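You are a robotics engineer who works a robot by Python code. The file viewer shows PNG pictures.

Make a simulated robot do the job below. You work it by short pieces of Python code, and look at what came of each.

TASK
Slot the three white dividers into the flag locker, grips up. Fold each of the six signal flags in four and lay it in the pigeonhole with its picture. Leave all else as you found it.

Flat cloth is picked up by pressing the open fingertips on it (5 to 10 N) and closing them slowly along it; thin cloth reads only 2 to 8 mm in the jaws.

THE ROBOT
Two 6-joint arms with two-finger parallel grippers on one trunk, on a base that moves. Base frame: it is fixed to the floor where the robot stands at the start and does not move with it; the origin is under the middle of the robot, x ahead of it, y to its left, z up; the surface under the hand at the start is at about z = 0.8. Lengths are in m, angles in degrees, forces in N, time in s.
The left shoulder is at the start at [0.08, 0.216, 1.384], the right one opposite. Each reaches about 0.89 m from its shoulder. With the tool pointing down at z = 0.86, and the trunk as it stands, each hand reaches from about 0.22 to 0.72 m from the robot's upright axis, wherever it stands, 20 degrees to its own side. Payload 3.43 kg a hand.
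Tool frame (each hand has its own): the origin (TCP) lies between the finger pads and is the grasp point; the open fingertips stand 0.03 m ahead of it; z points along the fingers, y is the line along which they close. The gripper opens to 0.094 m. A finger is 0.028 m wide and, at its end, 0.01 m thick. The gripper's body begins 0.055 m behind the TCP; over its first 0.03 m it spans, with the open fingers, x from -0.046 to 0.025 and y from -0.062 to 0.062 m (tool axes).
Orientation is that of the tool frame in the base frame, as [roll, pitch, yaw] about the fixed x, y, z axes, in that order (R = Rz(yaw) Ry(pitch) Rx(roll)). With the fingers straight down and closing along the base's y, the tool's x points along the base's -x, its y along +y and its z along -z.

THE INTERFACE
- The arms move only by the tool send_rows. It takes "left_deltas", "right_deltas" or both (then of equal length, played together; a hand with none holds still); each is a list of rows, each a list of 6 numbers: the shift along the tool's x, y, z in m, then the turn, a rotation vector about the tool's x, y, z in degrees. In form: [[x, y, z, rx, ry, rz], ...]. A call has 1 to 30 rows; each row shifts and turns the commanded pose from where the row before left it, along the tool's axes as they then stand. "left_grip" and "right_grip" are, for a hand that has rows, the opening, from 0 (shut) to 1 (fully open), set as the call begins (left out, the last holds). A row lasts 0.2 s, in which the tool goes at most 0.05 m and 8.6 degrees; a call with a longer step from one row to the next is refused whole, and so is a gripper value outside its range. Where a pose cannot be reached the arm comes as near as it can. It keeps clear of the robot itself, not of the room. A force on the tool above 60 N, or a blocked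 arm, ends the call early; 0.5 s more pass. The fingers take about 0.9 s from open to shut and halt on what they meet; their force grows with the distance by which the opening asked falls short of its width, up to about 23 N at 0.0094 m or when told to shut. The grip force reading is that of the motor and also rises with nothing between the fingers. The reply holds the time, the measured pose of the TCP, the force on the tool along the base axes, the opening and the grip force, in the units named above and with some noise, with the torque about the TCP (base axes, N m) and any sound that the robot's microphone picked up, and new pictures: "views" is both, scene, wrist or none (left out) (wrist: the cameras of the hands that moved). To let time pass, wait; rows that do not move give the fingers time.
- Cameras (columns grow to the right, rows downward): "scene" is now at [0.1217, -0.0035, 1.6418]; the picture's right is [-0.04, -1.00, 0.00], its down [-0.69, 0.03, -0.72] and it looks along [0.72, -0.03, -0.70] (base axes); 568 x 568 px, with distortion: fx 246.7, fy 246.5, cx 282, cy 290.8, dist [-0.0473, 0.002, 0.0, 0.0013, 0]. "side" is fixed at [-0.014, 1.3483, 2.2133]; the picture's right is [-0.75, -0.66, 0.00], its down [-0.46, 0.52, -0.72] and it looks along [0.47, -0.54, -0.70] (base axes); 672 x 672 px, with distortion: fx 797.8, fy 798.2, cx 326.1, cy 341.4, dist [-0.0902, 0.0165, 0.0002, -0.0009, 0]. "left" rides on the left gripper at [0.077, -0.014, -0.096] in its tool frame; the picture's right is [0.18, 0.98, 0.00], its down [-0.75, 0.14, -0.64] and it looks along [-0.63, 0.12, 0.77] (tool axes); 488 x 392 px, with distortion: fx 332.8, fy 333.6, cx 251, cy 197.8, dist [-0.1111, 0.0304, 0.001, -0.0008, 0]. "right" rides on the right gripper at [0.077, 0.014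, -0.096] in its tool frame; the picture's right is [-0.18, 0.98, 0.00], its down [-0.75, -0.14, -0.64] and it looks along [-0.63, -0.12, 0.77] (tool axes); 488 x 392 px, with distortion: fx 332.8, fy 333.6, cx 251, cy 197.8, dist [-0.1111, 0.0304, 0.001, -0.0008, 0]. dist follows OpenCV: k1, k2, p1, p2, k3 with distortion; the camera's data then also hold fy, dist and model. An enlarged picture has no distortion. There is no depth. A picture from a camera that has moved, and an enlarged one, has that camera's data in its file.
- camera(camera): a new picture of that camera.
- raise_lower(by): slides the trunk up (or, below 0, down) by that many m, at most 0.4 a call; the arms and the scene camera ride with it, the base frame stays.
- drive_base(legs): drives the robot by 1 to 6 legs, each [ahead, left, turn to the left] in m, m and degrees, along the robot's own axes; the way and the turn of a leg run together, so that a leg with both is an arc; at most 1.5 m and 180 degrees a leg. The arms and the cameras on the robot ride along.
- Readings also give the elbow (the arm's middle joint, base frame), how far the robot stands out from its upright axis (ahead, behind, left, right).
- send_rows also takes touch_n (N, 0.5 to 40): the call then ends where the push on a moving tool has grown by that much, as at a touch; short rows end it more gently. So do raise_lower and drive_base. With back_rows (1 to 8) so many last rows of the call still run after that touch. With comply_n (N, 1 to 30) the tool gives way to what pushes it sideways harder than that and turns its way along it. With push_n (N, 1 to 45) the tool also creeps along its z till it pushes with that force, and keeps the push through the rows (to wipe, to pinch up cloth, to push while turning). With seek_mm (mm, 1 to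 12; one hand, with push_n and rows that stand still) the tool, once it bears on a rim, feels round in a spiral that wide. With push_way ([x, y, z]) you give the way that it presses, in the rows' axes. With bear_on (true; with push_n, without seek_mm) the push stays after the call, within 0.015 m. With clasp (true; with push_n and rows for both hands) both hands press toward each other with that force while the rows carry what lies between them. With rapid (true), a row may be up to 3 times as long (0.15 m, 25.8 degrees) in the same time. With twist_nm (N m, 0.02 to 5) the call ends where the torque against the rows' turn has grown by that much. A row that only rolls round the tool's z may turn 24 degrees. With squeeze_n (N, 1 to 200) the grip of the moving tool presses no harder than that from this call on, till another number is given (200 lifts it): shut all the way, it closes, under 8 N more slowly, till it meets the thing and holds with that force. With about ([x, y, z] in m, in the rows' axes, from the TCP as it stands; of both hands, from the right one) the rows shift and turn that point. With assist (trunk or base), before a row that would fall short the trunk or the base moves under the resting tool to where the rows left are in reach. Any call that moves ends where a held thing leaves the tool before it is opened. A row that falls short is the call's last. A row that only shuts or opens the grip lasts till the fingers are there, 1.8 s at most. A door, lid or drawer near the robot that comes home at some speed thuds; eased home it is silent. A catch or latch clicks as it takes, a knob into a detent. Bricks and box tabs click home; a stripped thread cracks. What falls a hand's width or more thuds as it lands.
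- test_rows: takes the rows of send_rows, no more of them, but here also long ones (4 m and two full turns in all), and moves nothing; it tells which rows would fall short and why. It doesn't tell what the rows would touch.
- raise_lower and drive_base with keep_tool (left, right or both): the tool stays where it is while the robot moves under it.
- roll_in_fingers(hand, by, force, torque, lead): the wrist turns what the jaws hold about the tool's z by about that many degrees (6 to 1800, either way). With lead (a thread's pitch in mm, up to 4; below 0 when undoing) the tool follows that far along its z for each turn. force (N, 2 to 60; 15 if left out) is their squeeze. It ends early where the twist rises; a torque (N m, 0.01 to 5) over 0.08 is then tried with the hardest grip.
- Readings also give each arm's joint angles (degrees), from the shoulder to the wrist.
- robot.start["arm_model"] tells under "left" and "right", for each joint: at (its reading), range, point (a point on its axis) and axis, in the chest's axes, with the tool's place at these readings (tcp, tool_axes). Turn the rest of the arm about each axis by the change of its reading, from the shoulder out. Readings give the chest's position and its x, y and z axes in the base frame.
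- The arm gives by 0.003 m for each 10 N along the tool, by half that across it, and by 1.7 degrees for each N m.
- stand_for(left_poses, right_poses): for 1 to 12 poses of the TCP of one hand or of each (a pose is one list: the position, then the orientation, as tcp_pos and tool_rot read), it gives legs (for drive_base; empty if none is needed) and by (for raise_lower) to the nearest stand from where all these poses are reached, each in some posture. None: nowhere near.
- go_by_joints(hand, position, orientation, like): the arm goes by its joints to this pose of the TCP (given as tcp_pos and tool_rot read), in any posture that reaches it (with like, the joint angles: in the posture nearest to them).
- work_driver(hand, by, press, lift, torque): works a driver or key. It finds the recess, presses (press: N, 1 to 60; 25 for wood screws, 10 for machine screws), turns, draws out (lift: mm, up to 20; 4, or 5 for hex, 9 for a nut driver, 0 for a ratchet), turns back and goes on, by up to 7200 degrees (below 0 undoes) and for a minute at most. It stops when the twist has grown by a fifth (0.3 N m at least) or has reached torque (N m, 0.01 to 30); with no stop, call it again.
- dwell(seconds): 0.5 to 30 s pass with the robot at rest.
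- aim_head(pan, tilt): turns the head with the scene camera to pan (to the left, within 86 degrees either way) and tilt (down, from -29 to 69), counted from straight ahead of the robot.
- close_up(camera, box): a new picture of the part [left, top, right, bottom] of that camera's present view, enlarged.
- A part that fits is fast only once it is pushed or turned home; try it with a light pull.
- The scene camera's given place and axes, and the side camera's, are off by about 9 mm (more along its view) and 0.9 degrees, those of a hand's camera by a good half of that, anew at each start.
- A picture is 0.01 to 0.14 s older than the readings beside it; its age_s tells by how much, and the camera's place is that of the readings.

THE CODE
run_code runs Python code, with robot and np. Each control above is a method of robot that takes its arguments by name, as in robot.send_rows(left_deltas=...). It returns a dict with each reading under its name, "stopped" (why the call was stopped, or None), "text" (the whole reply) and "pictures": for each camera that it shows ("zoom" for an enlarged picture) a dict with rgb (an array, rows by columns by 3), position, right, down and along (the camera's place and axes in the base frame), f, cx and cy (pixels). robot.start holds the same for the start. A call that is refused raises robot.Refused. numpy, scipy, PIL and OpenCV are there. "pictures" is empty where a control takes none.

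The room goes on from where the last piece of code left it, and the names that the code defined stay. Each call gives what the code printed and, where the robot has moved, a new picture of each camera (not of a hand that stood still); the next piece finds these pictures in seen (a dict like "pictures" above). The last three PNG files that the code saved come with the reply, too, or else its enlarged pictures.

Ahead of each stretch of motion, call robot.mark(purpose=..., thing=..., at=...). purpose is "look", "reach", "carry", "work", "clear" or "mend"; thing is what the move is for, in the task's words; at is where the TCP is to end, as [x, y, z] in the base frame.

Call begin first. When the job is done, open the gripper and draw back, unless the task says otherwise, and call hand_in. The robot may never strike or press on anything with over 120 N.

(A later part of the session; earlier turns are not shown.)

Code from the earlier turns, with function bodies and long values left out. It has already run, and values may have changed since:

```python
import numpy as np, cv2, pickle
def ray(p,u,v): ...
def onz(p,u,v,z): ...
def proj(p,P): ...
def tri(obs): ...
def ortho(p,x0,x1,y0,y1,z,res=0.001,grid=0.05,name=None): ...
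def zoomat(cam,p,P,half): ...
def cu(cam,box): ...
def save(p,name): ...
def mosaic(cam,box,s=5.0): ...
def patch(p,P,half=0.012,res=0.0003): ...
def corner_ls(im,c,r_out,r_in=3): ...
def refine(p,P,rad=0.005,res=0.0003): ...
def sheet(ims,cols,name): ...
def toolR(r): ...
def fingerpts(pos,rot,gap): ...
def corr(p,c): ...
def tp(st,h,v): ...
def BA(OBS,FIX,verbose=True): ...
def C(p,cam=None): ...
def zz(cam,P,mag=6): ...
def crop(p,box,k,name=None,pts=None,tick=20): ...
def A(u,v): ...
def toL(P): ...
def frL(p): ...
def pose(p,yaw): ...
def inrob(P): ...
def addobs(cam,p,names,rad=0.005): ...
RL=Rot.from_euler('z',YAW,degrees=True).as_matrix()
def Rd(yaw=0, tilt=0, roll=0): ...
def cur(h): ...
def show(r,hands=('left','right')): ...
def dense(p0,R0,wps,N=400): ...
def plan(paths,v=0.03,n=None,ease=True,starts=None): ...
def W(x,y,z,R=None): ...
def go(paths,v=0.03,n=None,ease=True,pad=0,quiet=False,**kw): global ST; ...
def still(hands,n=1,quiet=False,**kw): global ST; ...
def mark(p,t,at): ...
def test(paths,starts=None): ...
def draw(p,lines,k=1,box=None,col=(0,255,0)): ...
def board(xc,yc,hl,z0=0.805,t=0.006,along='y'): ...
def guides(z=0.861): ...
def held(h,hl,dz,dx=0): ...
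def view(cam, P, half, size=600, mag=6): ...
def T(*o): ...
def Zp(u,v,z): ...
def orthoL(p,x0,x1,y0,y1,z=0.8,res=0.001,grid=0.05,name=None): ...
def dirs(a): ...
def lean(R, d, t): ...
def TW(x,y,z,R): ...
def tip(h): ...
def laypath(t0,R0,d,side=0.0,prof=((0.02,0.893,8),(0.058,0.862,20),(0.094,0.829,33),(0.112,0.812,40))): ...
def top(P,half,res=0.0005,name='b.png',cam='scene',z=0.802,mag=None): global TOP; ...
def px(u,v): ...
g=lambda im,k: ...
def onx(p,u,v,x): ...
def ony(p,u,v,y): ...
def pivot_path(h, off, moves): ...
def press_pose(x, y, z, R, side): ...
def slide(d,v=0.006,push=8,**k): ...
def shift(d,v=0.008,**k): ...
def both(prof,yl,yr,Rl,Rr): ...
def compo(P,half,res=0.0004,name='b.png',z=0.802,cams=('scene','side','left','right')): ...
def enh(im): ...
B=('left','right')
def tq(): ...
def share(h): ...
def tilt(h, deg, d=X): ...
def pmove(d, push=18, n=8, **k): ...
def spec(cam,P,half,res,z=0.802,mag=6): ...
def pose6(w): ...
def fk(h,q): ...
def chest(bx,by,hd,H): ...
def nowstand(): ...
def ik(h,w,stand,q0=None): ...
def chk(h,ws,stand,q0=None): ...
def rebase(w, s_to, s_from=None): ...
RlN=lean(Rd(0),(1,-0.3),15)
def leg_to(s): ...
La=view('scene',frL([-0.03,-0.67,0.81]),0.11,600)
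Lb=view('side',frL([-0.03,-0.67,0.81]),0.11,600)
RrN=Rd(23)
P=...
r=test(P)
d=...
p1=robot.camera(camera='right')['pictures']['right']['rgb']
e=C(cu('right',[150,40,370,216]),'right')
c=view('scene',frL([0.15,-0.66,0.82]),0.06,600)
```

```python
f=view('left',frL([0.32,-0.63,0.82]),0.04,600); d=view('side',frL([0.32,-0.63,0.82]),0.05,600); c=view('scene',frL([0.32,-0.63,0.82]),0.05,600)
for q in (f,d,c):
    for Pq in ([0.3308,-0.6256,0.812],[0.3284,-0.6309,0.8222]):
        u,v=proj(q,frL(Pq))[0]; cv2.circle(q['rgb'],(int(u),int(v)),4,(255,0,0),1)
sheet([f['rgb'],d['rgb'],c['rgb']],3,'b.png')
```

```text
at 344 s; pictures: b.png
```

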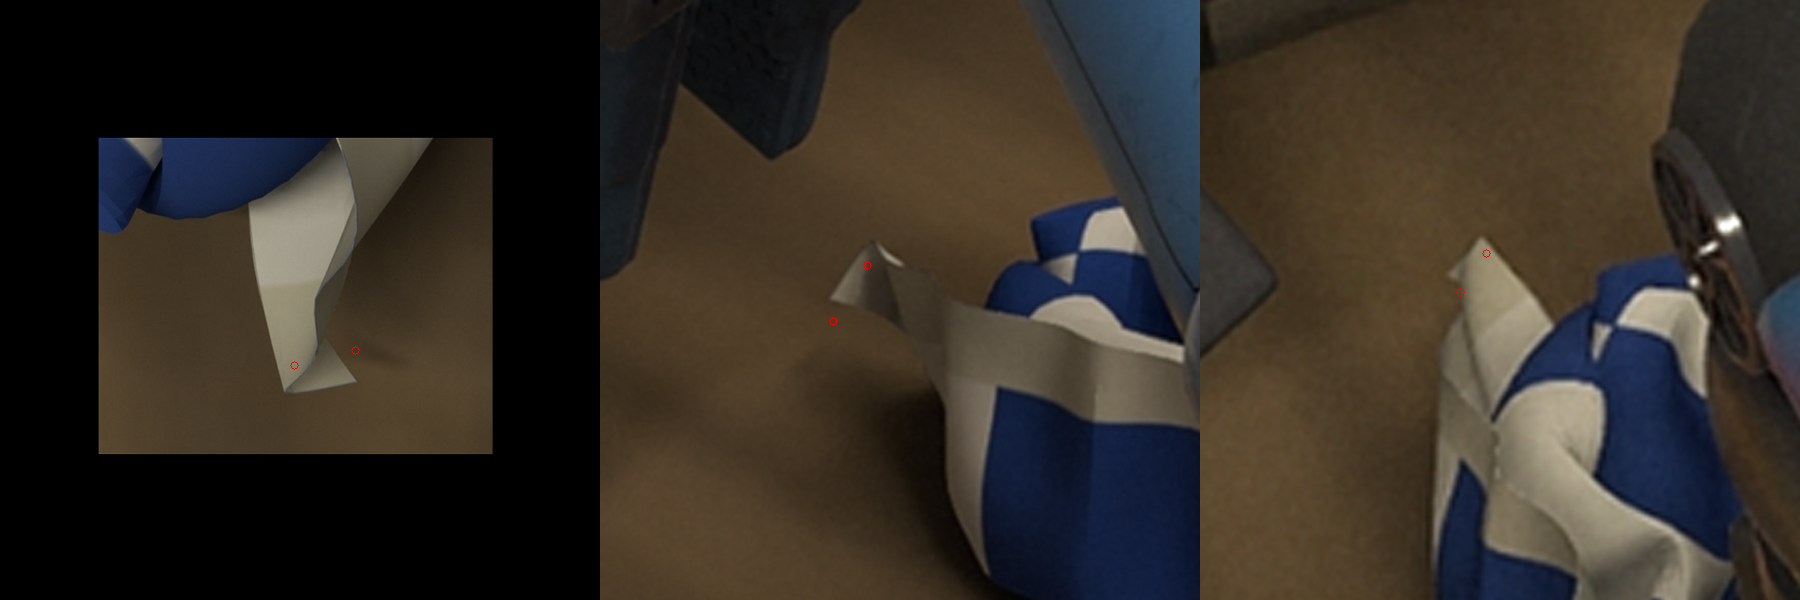

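```python
for o in [[(f,284,391),(d,272,241),(c,282,236)],[(f,356,381),(d,230,299),(c,249,275)],[(f,260,286),(c,338,295)],[(f,120,232),(d,431,217),(c,401,266)]]:
    P_,e=tri(o); print(toL(P_),e)
Rr2=lean(Rd(23),(1,0.75),24)
RlN=lean(Rd(0),(1,-0.15),15)
P={'right':[TW(0.147,-0.663,0.815,lean(Rd(23),(1,0.75),12)),TW(0.146,-0.663,0.826,Rr2),TW(0.146,-0.663,0.827,Rr2)],
   'left':[TW(0.325,-0.575,0.885,RlN),TW(0.331,-0.618,0.868,RlN),TW(0.331,-0.6265,0.848,RlN)]}
r=test(P)
if r['text'].startswith('every'):
    mark('reach','checked flag (N): far hoist corner',toL(P['left'][-1][0]))
    go(P,v=0.02,right_grip=0,squeeze_n=200)
    f=C(cu('left',[150,30,370,206]),'left'); d=view('side',frL([0.32,-0.63,0.82]),0.05,600); c=view('scene',frL([0.32,-0.63,0.82]),0.05,600)
    sheet([cv2.resize(f['rgb'],(600,600)),d['rgb'],c['rgb']],3,'b.png')
```

```text
[ 0.3277 -0.6305  0.8283] [0.0007, 0.0005, 0.0002]
[ 0.331  -0.6242  0.8176] [0.0008, 0.0004, 0.0003]
[ 0.3216 -0.6367  0.8159] [0.0002, 0.0002]
[ 0.3052 -0.6446  0.8377] [0.0004, 0.0005, 0.0002]
every row is in reach
t=346.1 stop=None H=1.361 base=[0.3528, 0.1727, -26.8]
 right L=[ 0.1354 -0.6707  0.852 ] rot=[173.3, 23.2, -161.5] F=[2.2, 0.6, -1.1] gap=0.0016 gf=22.8 J=[-21.5, 22.7, 0.0, 73.6, 15.7, -77.9, -26.1]
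 left L=[ 0.3243 -0.6247  0.8767] rot=[-177.6, 14.8, 177.3] F=[1.2, 0.9, -1.3] gap=0.0298 gf=0.1 J=[-6.8, 47.9, 0.0, 35.9, -5.8, -69.9, 32.0]
left joints allow a turn about the tool's z of: [200.0, -140.0]
right joints allow a turn about the tool's z of: [190.0, -140.0]
at 346 s; pictures: scene, right, left, side, b.png
```

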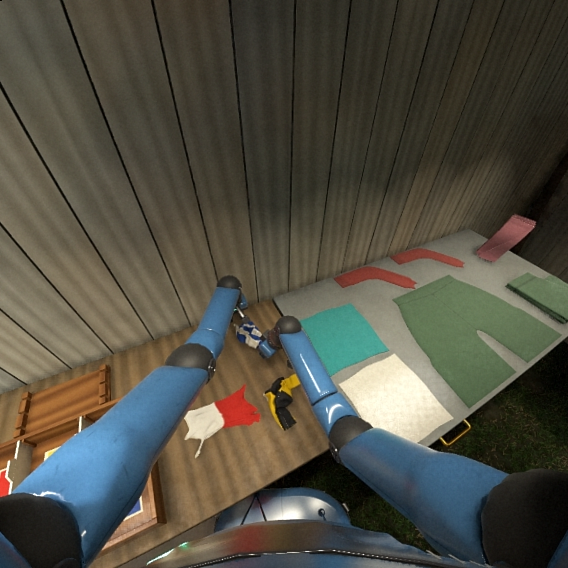

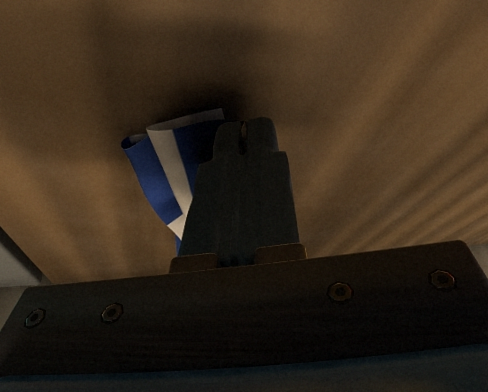

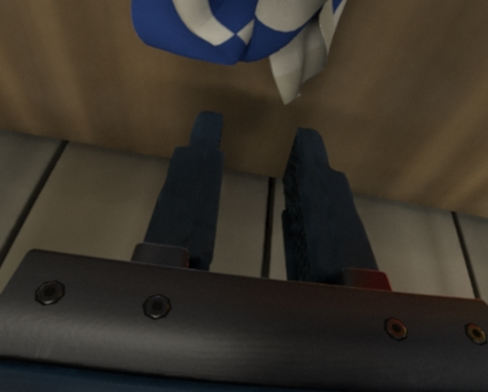

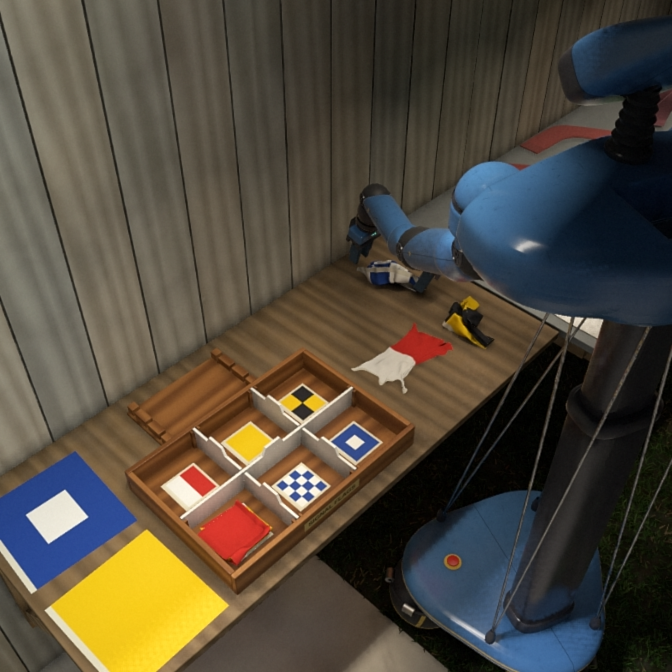

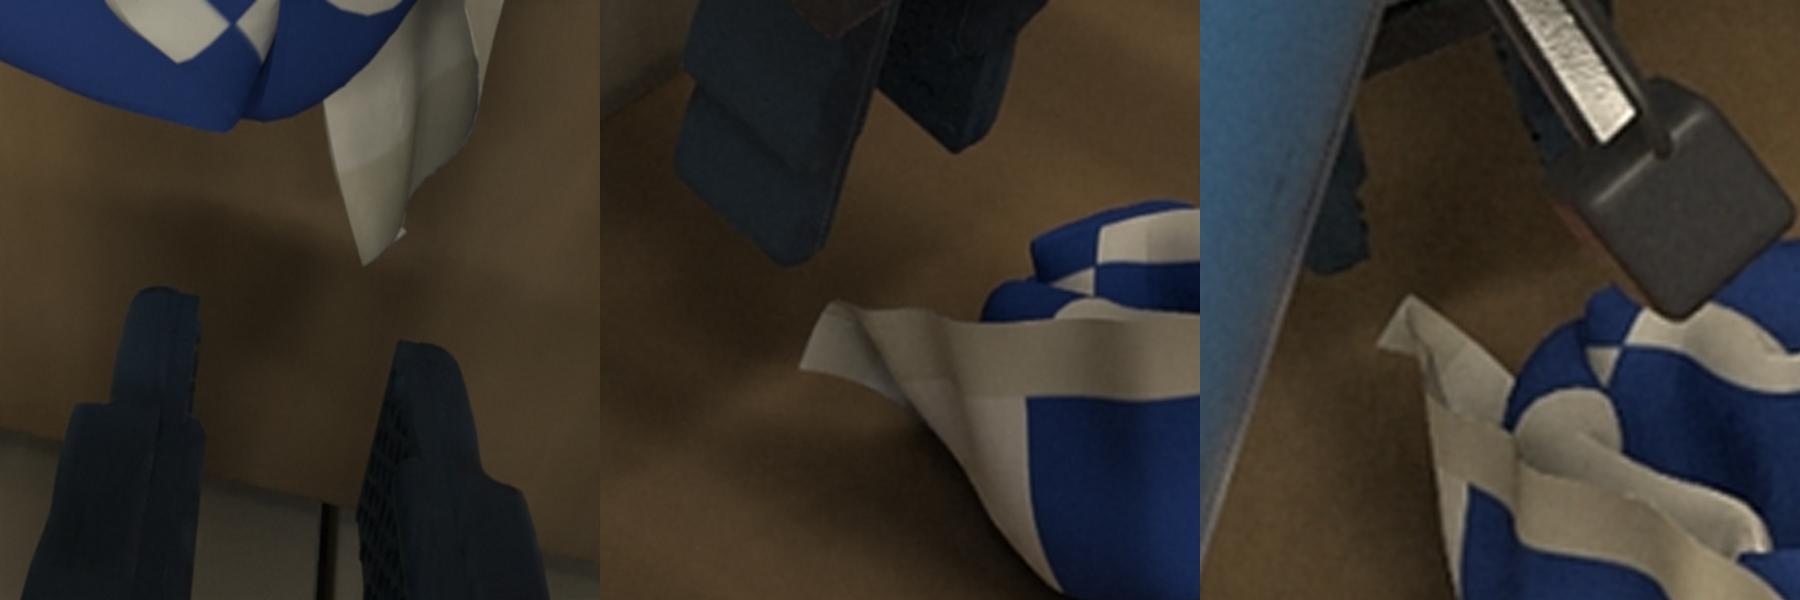

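```python
sx,sy=f['rgb'].shape[1]/600,f['rgb'].shape[0]/600
Pt,e=tri([(f,364*sx,265*sy),(d,235,301),(c,211,295)]); Pt=toL(Pt); print(Pt,e)
for o in [[(d,200,367),(c,177,346)],[(f,228*sx,131*sy),(d,431,243),(c,390,292)],[(f,262*sx,120*sy),(d,400,285),(c,345,335)]]:
    P_,e=tri(o); print(toL(P_),e)
```

```text
[ 0.322  -0.6157  0.8274] [0.0008, 0.0005, 0.0005]
[ 0.3231 -0.609   0.816 ] [0.0, 0.0]
[ 0.3017 -0.6409  0.8366] [0.0006, 0.0007, 0.0005]
[ 0.3029 -0.6346  0.83  ] [0.0016, 0.0006, 0.0018]
at 346 s; pictures: none, as the robot has not moved
```

```python
P={'left':[TW(0.324,-0.618,0.838,RlN),TW(0.3255,-0.6175,0.808,RlN)]}
r=test(P)
if r['text'].startswith('every'):
    mark('reach','checked flag (N): far hoist corner',toL(P['left'][-1][0]))
    go(P,v=0.012,quiet=True)
    f0=C(cu('left',[150,30,370,206]),'left')
    still(['left'],4,left_grip=0,squeeze_n=12)
    f=C(cu('left',[150,30,370,206]),'left'); d=view('side',frL([0.32,-0.63,0.82]),0.05,600); c=view('scene',frL([0.32,-0.63,0.82]),0.05,600)
    sheet([cv2.resize(f0['rgb'],(600,600)),cv2.resize(f['rgb'],(600,600)),d['rgb'],c['rgb']],2,'b.png')
```

```text
every row is in reach
t=349.8 stop=None H=1.361 base=[0.3528, 0.1727, -26.8]
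 left L=[ 0.3176 -0.617   0.8372] rot=[-177.6, 14.7, 177.3] F=[3.1, 1.9, -1.6] gap=0.0060 gf=12.6 J=[-6.4, 49.5, 0.0, 25.4, -6.1, -61.2, 32.6]
left_mean force: [2.55, 2.23, -1.99]
right_mean force: [2.15, 0.53, -1.18]
left joints allow a turn about the tool's z of: [200.0, -140.0]
at 351 s; pictures: scene, left, side, b.png
```

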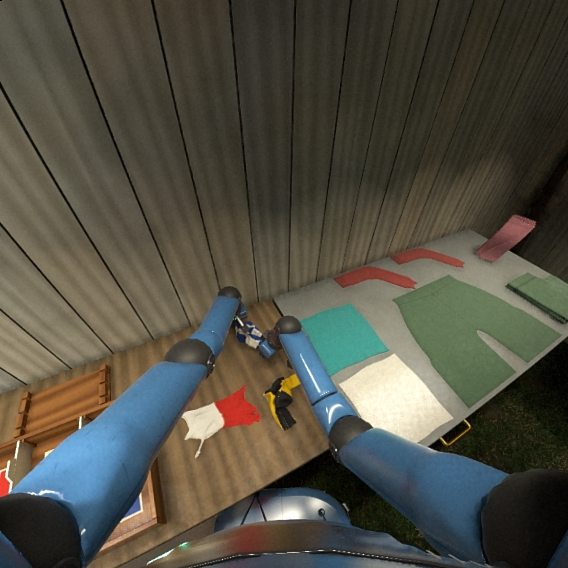

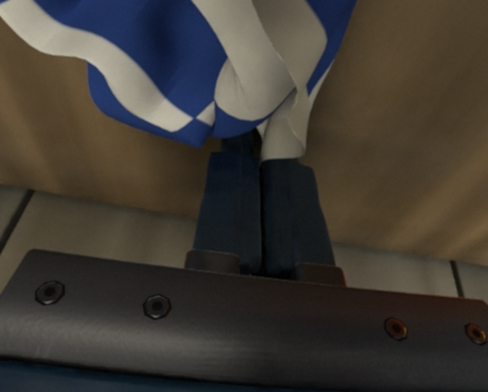

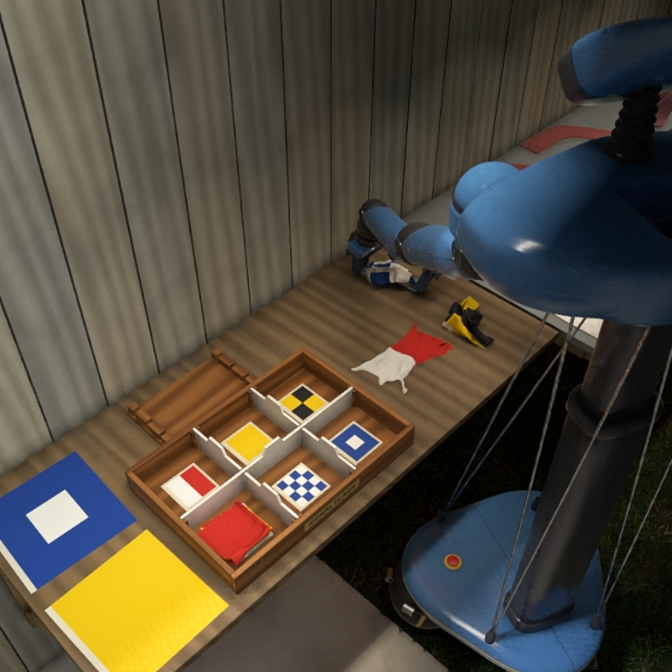

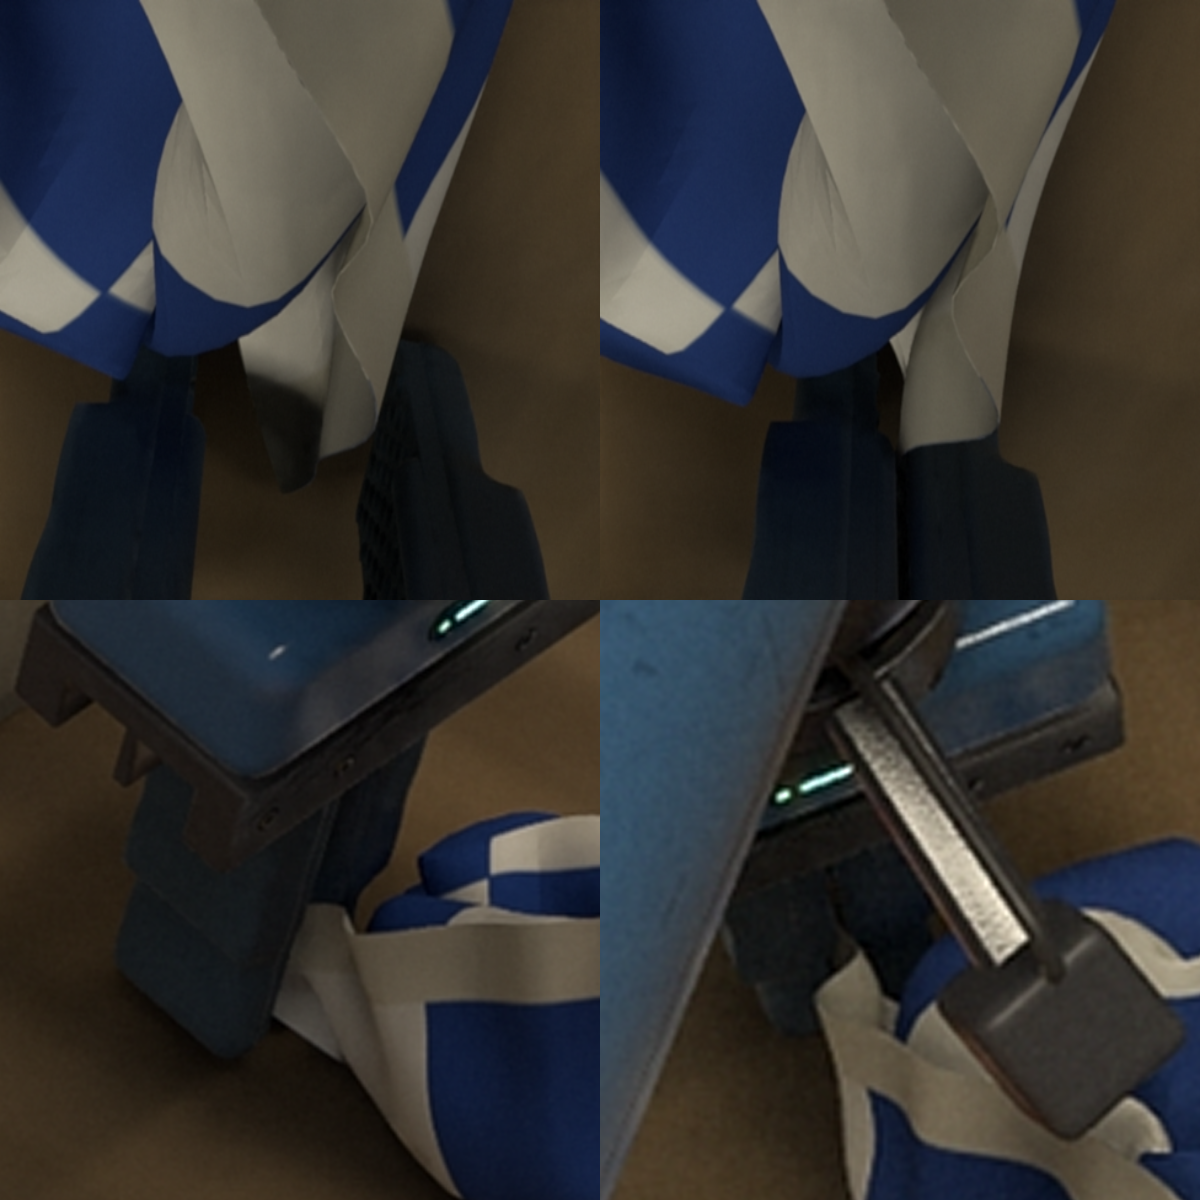

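```python
def pairpose(cx,cy,z,ang,dist,yl,yr,ln=25,vee=8,ld=None):
    # ang: direction from right to left tip (deg, locker); yl,yr: tool yaws
    u=np.array([np.cos(np.radians(ang)),np.sin(np.radians(ang))]); f=np.array([u[1],-u[0]]) if ld is None else np.array(ld,float)
    out={}
    for h,s,yw in (('left',1,yl),('right',-1,yr)):
        q=np.array([cx,cy])+s*u*dist/2; R=lean(lean(Rd(yw),-s*u,vee),f,ln); out[h]=TW(q[0],q[1],z,R)
    return out
def pairs(L): return {h:[p[h] for p in L] for h in('left','right')}
mark('work','checked flag (N): lift it open by its hoist corners',[0.17,-0.43,1.11])
ST=robot.raise_lower(by=0.09); show(ST); print(tip('left'),tip('right'))
P=pairs([pairpose(0.225,-0.615,0.98,35,0.185,25,40,ln=18,vee=3,ld=(1,0.1)),pairpose(0.20,-0.565,1.05,65,0.197,60,65,ln=22,vee=7,ld=(1,0)),pairpose(0.18,-0.53,1.09,90,0.205,90,90)])
r=test(P)
if r['text'].startswith('every'):
    go(P,v=0.025,pad=3,left_grip=0,squeeze_n=200)
    c=view('scene',frL([0.18,-0.53,0.96]),0.2,700,3); d=view('side',frL([0.18,-0.53,0.96]),0.2,700,4)
    sheet([c['rgb'],d['rgb']],2,'b.png')
```

```text
t=352.4 stop=None H=1.450 base=[0.3528, 0.1727, -26.8]
 left L=[ 0.3177 -0.6169  0.9265] rot=[-177.6, 14.7, 177.3] F=[0.9, 0.6, -2.4] gap=0.0060 gf=12.1 J=[-6.4, 49.1, 0.0, 26.4, -6.1, -61.6, 32.6]
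 right L=[ 0.1351 -0.6707  0.9405] rot=[173.3, 23.2, -161.5] F=[1.6, 0.0, -2.2] gap=0.0016 gf=22.7 J=[-21.6, 22.6, 0.0, 73.7, 15.7, -78.0, -26.0]
[ 0.3253 -0.6181  0.8975] [ 0.1447 -0.6631  0.9131]
every row is in reach
t=357.6 stop=None H=1.450 base=[0.3528, 0.1727, -26.8]
 left L=[ 0.1661 -0.4229  1.1168] rot=[-154.4, -7.4, -96.4] F=[1.4, -0.6, -1.5] gap=0.0056 gf=22.1 J=[9.2, 8.9, 0.0, 127.1, 1.7, -109.5, 104.0]
 right L=[ 0.168  -0.6363  1.118 ] rot=[-154.7, 7.1, -89.7] F=[0.1, -1.8, -1.1] gap=0.0016 gf=23.2 J=[-28.2, 31.4, 0.0, 91.6, 6.0, -97.4, -85.3]
left_mean force: [0.74, -0.15, -2.29]
right_mean force: [0.09, -1.71, -1.09]
left joints allow a turn about the tool's z of: [270.0, -60.0]
right joints allow a turn about the tool's z of: [250.0, -80.0]
at 358 s; pictures: scene, right, left, side, b.png
```

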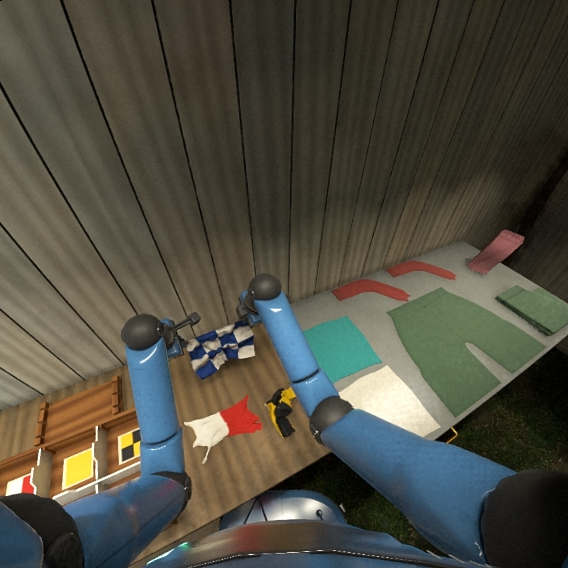

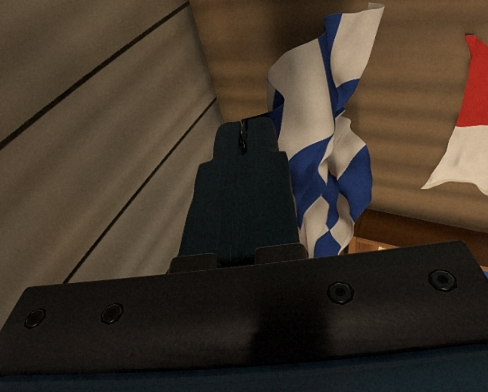

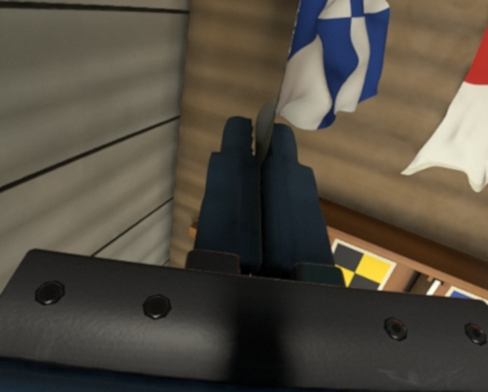

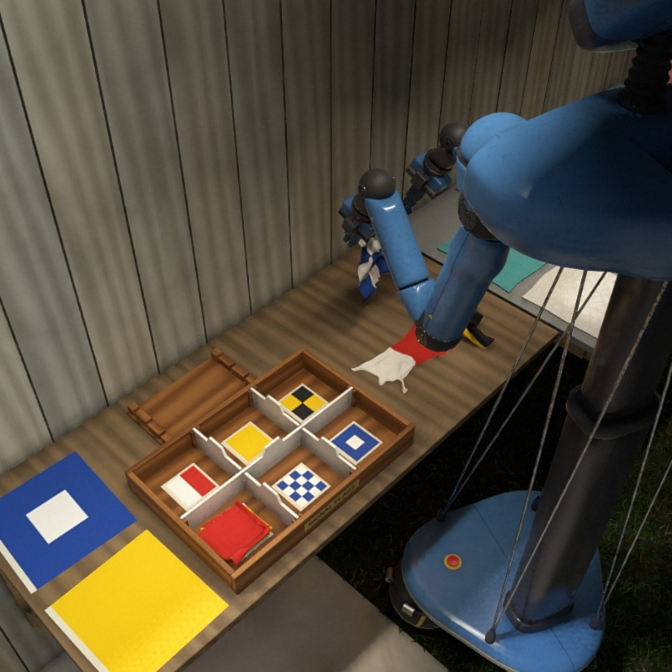

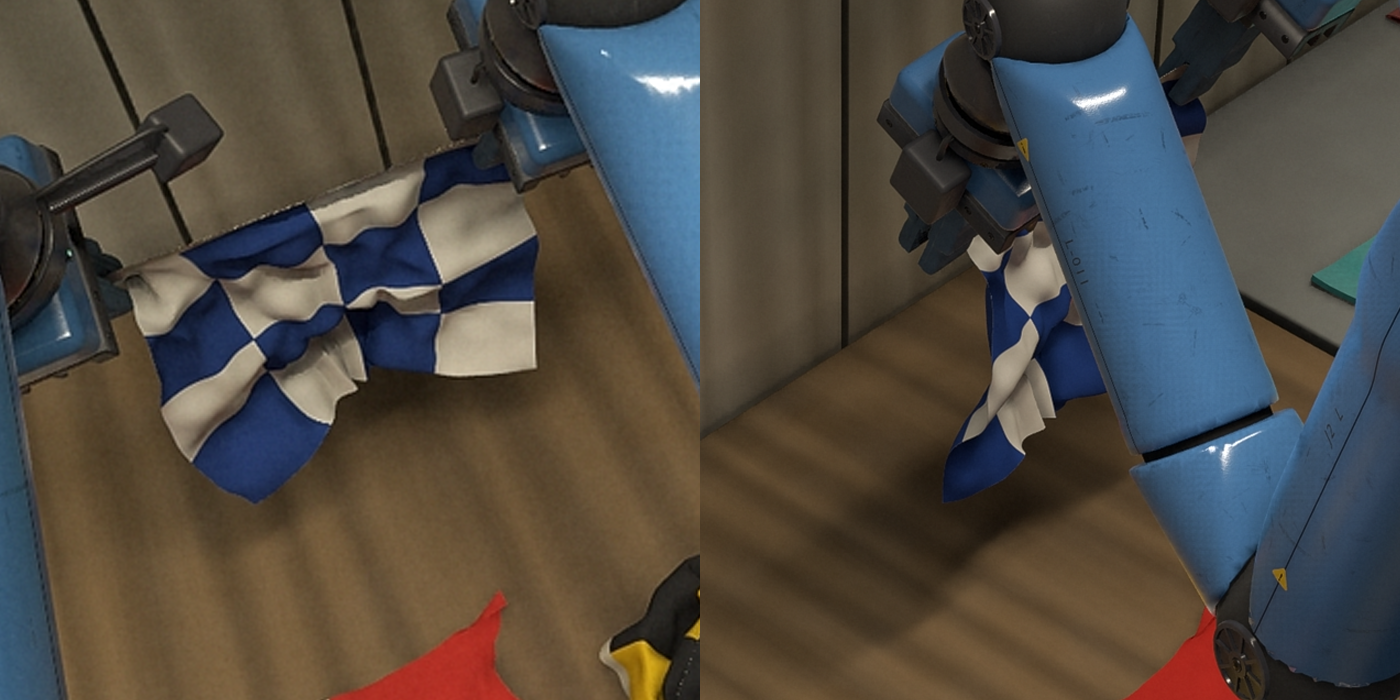

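```python
pr=C(robot.camera(camera='right')['pictures']['right'],'right'); zr=C(cu('right',[250,0,450,160]),'right'); zl=C(cu('left',[240,0,440,160]),'left')
for o in [[(c,253,503),(d,245,502)],[(c,536,368),(pr,384,5)],[(c,367,378),(d,355,416)],[(c,331,423),(d,326,454)],[(c,254,340),(d,331,317)],[(c,186,457),(d,255,447)]]:
    P_,e=tri(o); print(toL(P_),e)
print(tip('left'),tip('right'))
c2=view('scene',frL([0.17,-0.53,0.99]),0.15,900,4)
save(c2['rgb'],'a.png'); sheet([g(zr['rgb'],0.7),zl['rgb']],2,'b.png')
```

```text
[ 0.1698 -0.4488  0.8893] [0.014, 0.014]
[ 0.1516 -0.6289  0.907 ] [0.001, 0.001]
[ 0.1827 -0.5351  0.9113] [0.0051, 0.0051]
[ 0.1754 -0.5068  0.9   ] [0.0009, 0.0009]
[ 0.1623 -0.4862  1.0222] [0.0047, 0.0047]
[ 0.1601 -0.4311  0.9571] [0.0019, 0.0019]
[ 0.1788 -0.4271  1.09  ] [ 0.1806 -0.6322  1.0911]
at 362 s; pictures: a.png, b.png
```

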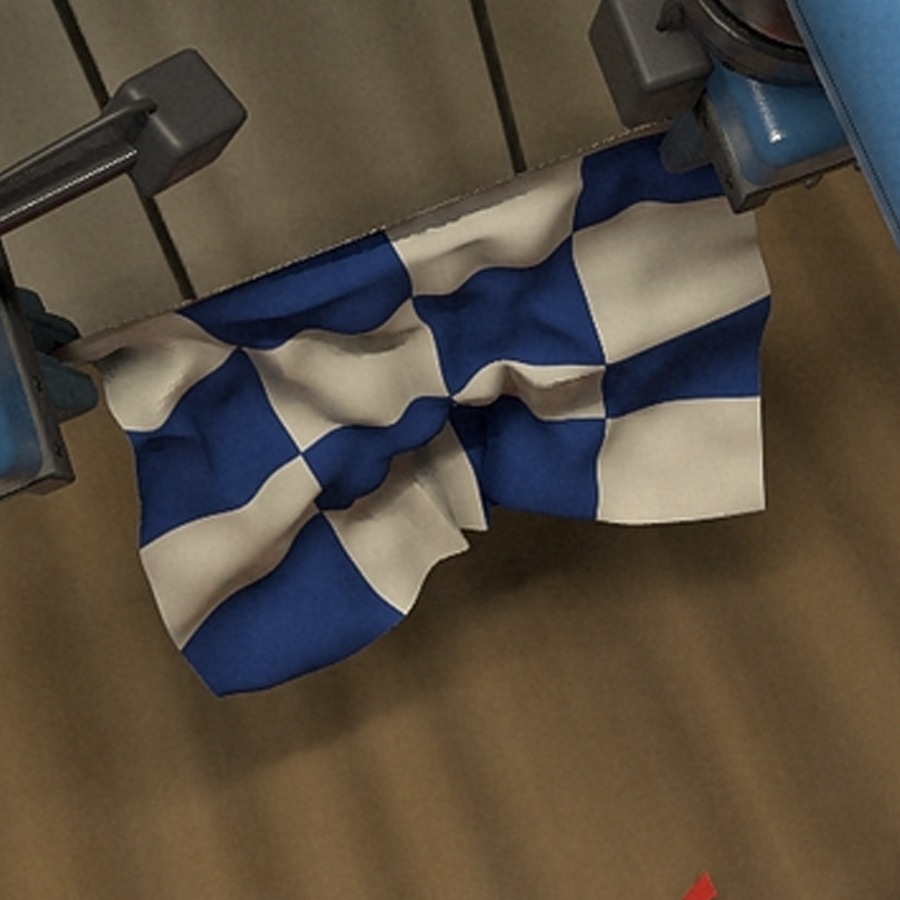

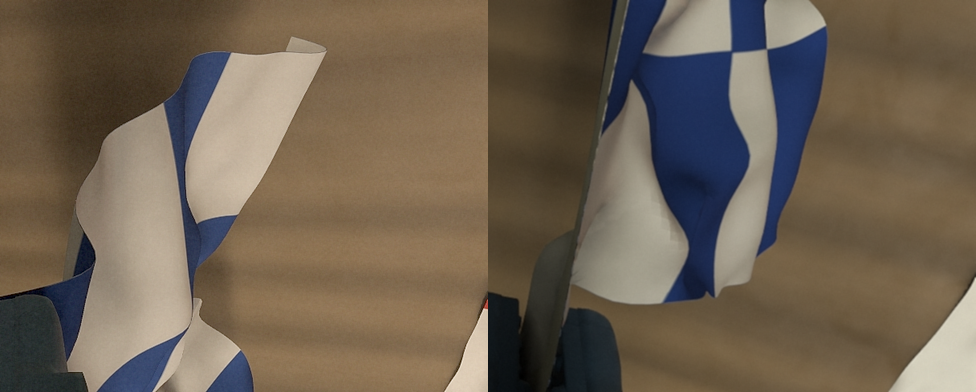

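```python
def shake(ds,hands=('left','right')):
    global ST
    rows={h+'_deltas':[[float(x) for x in cur(h)[1].T@(RL@np.array(d,float))]+[0.,0.,0.] for d in ds] for h in hands}
    print(robot.test_rows(**rows)['text'])
    return rows
top_=pairpose(0.20,-0.53,1.17,90,0.203,90,90,ln=45)
r=test(pairs([top_,pairpose(0.20,-0.53,1.03,90,0.203,90,90,ln=45)]))
if r['text'].startswith('every'):
    mark('work','checked flag (N): shake it out',[0.18,-0.43,1.19])
    go(pairs([top_]),v=0.03,quiet=True)
    rows=shake([(0,0,-0.145),(0,0,0.145),(0,0,0),(0,0,-0.145),(0,0,0.145),(0,0,0),(0,0,-0.145),(0,0,0.09),(0,0,0),(0,0,0)])
    ST=robot.send_rows(rapid=True,**rows); show(ST); print(tip('left'),tip('right'))
    c=view('scene',frL([0.19,-0.53,1.01]),0.16,700,4); d=view('side',frL([0.19,-0.53,0.98]),0.2,700,4)
    sheet([c['rgb'],d['rgb']],2,'b.png')
```

```text
every row is in reach
every row is in reach
t=368.3 stop=None H=1.450 base=[0.3527, 0.1727, -26.8]
 left L=[ 0.1789 -0.425   1.1362] rot=[-134.7, -5.4, -98.7] F=[0.3, 0.6, -1.5] gap=0.0060 gf=23.0 J=[6.5, 0.9, 0.0, 132.6, -4.6, -88.1, 102.2]
 right L=[ 0.1788 -0.6354  1.136 ] rot=[-134.7, 5.5, -87.3] F=[1.5, 1.0, -0.9] gap=0.0016 gf=22.8 J=[-28.7, 23.3, 0.0, 100.9, 4.7, -78.8, -87.7]
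left_mean force: [0.19, 1.52, -1.61]
right_mean force: [1.74, 1.53, 0.14]
left joints allow a turn about the tool's z of: [270.0, -70.0]
right joints allow a turn about the tool's z of: [260.0, -80.0]
[ 0.1999 -0.4291  1.1152] [ 0.1998 -0.6313  1.115 ]
at 369 s; pictures: scene, right, left, side, b.png
```

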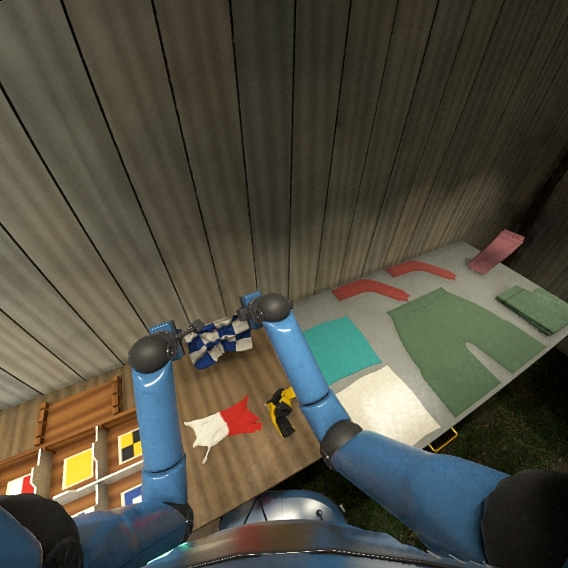

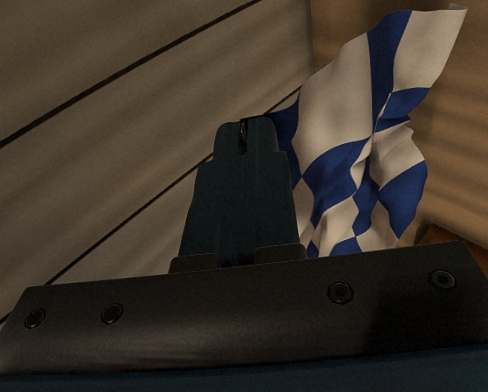

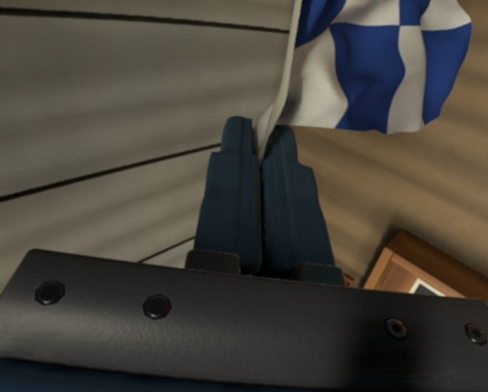

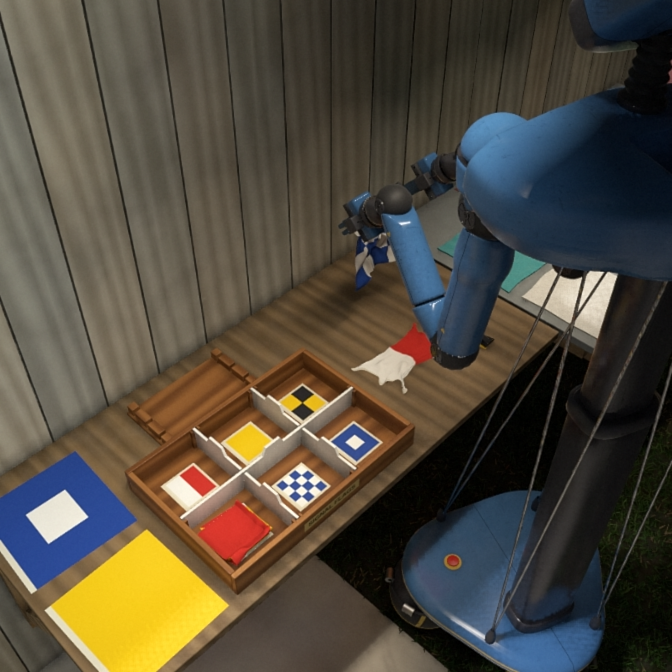

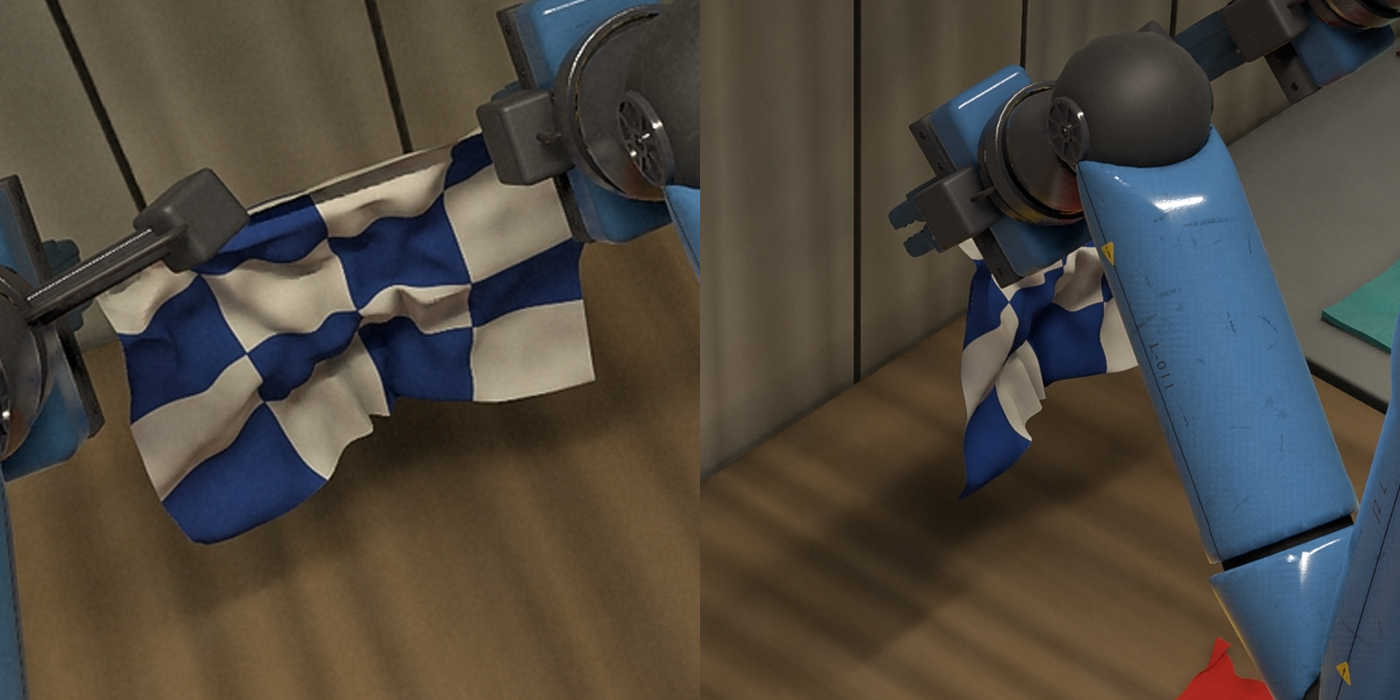

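```python
def pp(x,z,ln,cy=-0.525,d=0.203,vee=6): return pairpose(x,cy,z,90,d,90,90,ln=ln,vee=vee)
A=[pp(0.165,1.03,38),pp(0.158,0.99,35),pp(0.195,0.945,32),pp(0.232,0.905,30),pp(0.243,0.888,30)]
Bk=[pp(0.215,0.878,32),pp(0.18,0.85,36),pp(0.158,0.815,40)]
for h in B: chk(h,pairs(A+Bk)[h],nowstand())
r=test(pairs(A+Bk))
if r['text'].startswith('every'):
    mark('work','checked flag (N): first fold',toL(A[-1]['left'][0]))
    go(pairs(A),v=0.018)
    print(tip('left'),tip('right'))
    c=view('scene',frL([0.19,-0.525,0.83]),0.16,700,5); d=view('side',frL([0.19,-0.525,0.83]),0.16,700,5)
    sheet([c['rgb'],d['rgb']],2,'b.png')
```

```text
left [ 0.147 -0.42   1.054] J [  5.  -7. 127.  -6. -82. 105.] err 0.000 0.0 elbow [-0.26 -0.31  1.09]
left [ 0.141 -0.42   1.014] J [  5.  -8. 122.  -5. -79. 106.] err 0.000 0.0 elbow [-0.27 -0.3   1.09]
left [ 0.179 -0.42   0.97 ] J [  8.  -3. 110.  -3. -74. 104.] err 0.000 0.0 elbow [-0.23 -0.31  1.09]
left [ 0.217 -0.42   0.931] J [ 10.   3.  96.  -1. -69. 102.] err 0.000 0.0 elbow [-0.19 -0.32  1.09]
left [ 0.228 -0.42   0.914] J [ 10.   5.  91.  -1. -66. 102.] err 0.000 0.0 elbow [-0.18 -0.32  1.09]
left [ 0.199 -0.42   0.903] J [  9.  -1.  95.  -2. -62. 104.] err 0.000 0.0 elbow [-0.22 -0.32  1.09]
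left [ 0.162 -0.42   0.874] J [  6.  -7.  96.  -5. -52. 107.] err 0.000 0.0 elbow [-0.26 -0.31  1.09]
left [ 0.139 -0.42   0.838] J [  4. -11.  91. -10. -40. 113.] err 0.000 0.0 elbow [-0.28 -0.3   1.09]
right [ 0.147 -0.63   1.054] J [-30.  17.  97.   2. -76. -85.] err 0.000 0.0 elbow [-0.28 -0.69  1.12]
right [ 0.141 -0.63   1.014] J [-30.  16.  93.   2. -74. -85.] err 0.000 0.0 elbow [-0.29 -0.69  1.11]
right [ 0.179 -0.63   0.97 ] J [-30.  23.  75.   3. -66. -86.] err 0.000 0.0 elbow [-0.25 -0.68  1.13]
right [ 0.217 -0.63   0.931] J [-29.  33.  54.   4. -56. -87.] err 0.000 0.0 elbow [-0.2  -0.68  1.17]
right [ 0.228 -0.63   0.914] J [-29.  37.  44.   4. -50. -88.] err 0.000 0.0 elbow [-0.18 -0.68  1.18]
right [ 0.199 -0.63   0.903] J [-29.  29.  55.   4. -51. -87.] err 0.000 0.0 elbow [-0.22 -0.68  1.15]
right [ 0.162 -0.63   0.874] J [-30.  20.  61.   3. -45. -87.] err 0.000 0.0 elbow [-0.26 -0.69  1.12]
right [ 0.139 -0.63   0.838] J [-31.  16.  58.   3. -35. -87.] err 0.000 0.0 elbow [-0.29 -0.69  1.11]
every row is in reach
t=375.9 stop=None H=1.450 base=[0.3528, 0.1727, -26.8]
 left L=[ 0.2273 -0.4201  0.9138] rot=[-149.7, -5.3, -96.5] F=[0.3, 1.6, -1.9] gap=0.0060 gf=22.6 J=[10.4, 4.6, 0.0, 91.8, -0.6, -65.7, 101.6]
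 right L=[ 0.2278 -0.6291  0.9137] rot=[-149.8, 5.3, -90.1] F=[1.0, 0.4, 0.4] gap=0.0016 gf=23.0 J=[-29.2, 36.5, 0.0, 43.7, 4.4, -49.8, -88.1]
left joints allow a turn about the tool's z of: [270.0, -70.0]
right joints allow a turn about the tool's z of: [260.0, -80.0]
[ 0.2423 -0.4234  0.888 ] [ 0.2427 -0.6259  0.8879]
at 377 s; pictures: scene, right, left, side, b.png
```

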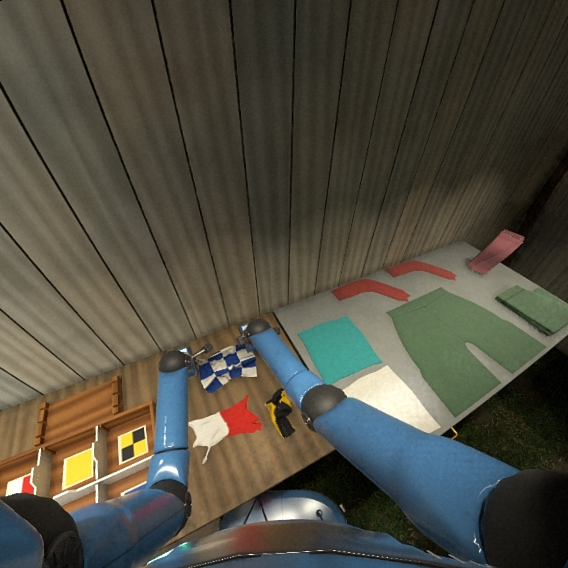

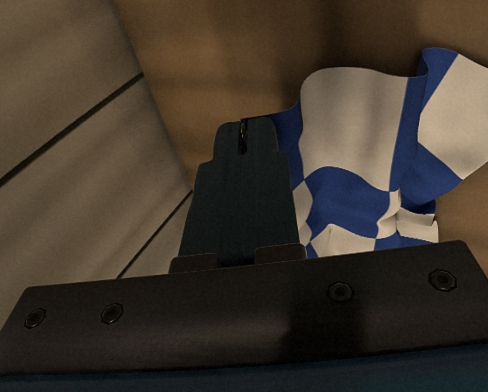

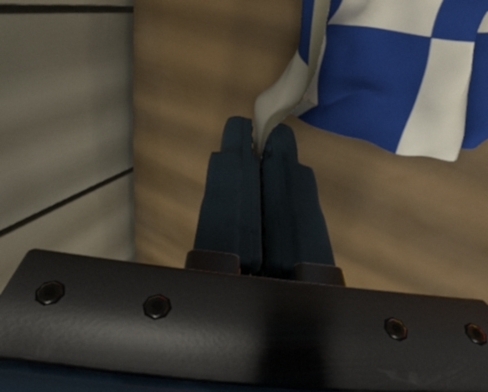

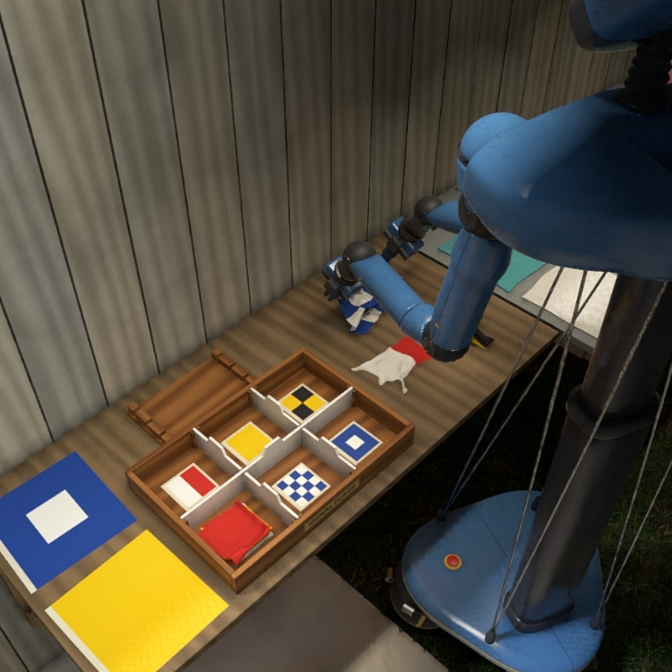

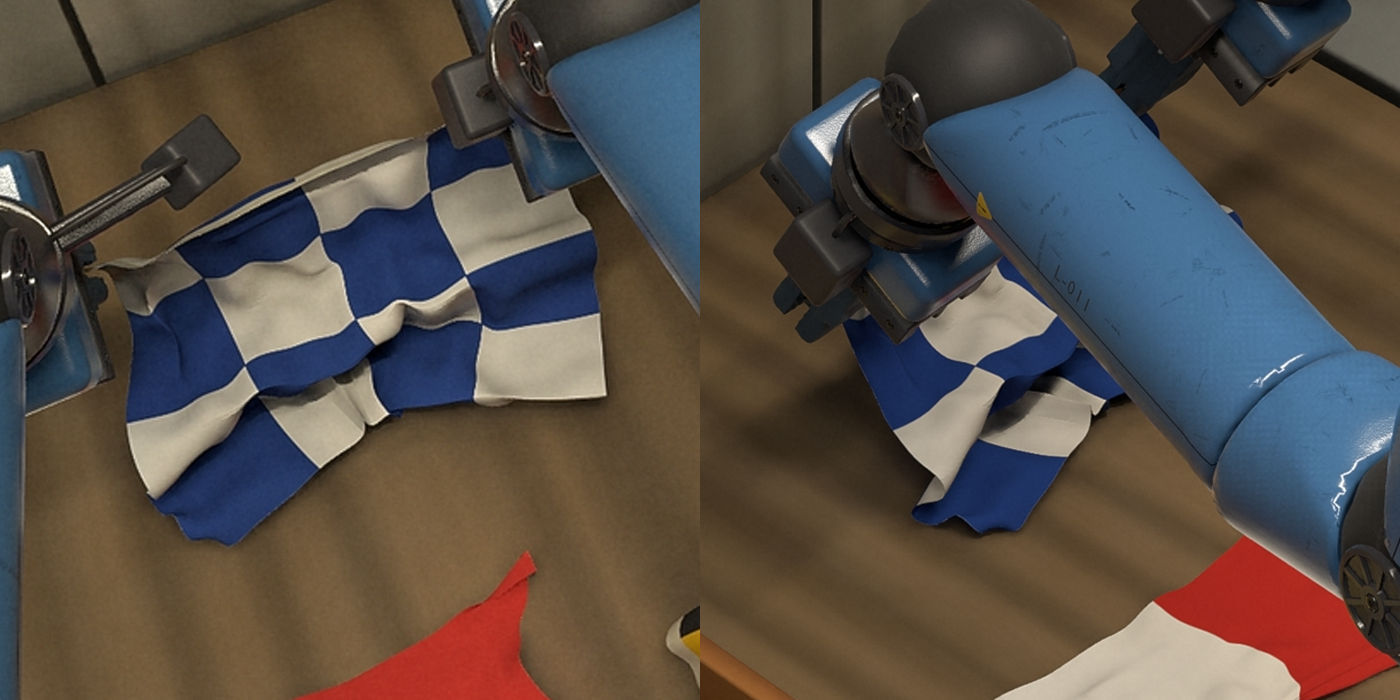

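```python
for o in [[(c,247,365),(d,277,366)],[(c,127,423),(d,194,430)],[(c,260,396),(d,280,440)],[(c,320,468),(d,368,457)],[(c,148,494),(d,217,506)],[(c,230,545),(d,316,531)],[(c,388,415),(d,404,400)],[(c,367,425),(d,390,414)]]:
    P_,e=tri(o); print(toL(P_),e)
pr=C(robot.camera(camera='right')['pictures']['right'],'right')
for o in [[(c,467,274),(pr,389,191)],[(c,591,230),(pr,409,77)],[(c,600,313),(pr,458,53)],[(c,483,325),(pr,418,143)]]:
    P_,e=tri(o); print('r',toL(P_),e)
print(toL(onz(c,606,396,0.808)),toL(onz(c,478,401,0.805)))
top((0.2,-0.525),0.16,0.0004,'b.png')
```

```text
[ 0.1955 -0.4815  0.8442] [0.0, 0.0]
[ 0.1946 -0.4267  0.841 ] [0.0004, 0.0004]
[ 0.1971 -0.4818  0.8022] [0.0045, 0.0045]
[ 0.153  -0.4964  0.8071] [0.001, 0.001]
[ 0.1769 -0.4239  0.8079] [0.0007, 0.0007]
[ 0.1417 -0.4503  0.7989] [0.0004, 0.0004]
[ 0.1614 -0.5312  0.8132] [0.0001, 0.0001]
[ 0.1615 -0.5213  0.8113] [0.0004, 0.0004]
r [ 0.1886 -0.584   0.8536] [0.0003, 0.0003]
r [ 0.1883 -0.6444  0.8466] [0.0004, 0.0004]
r [ 0.1713 -0.6377  0.8022] [0.0004, 0.0004]
r [ 0.1827 -0.5857  0.8124] [0.0016, 0.0016]
[ 0.1283 -0.6242  0.808 ] [ 0.1536 -0.5706  0.805 ]
at 380 s; pictures: b.png
```

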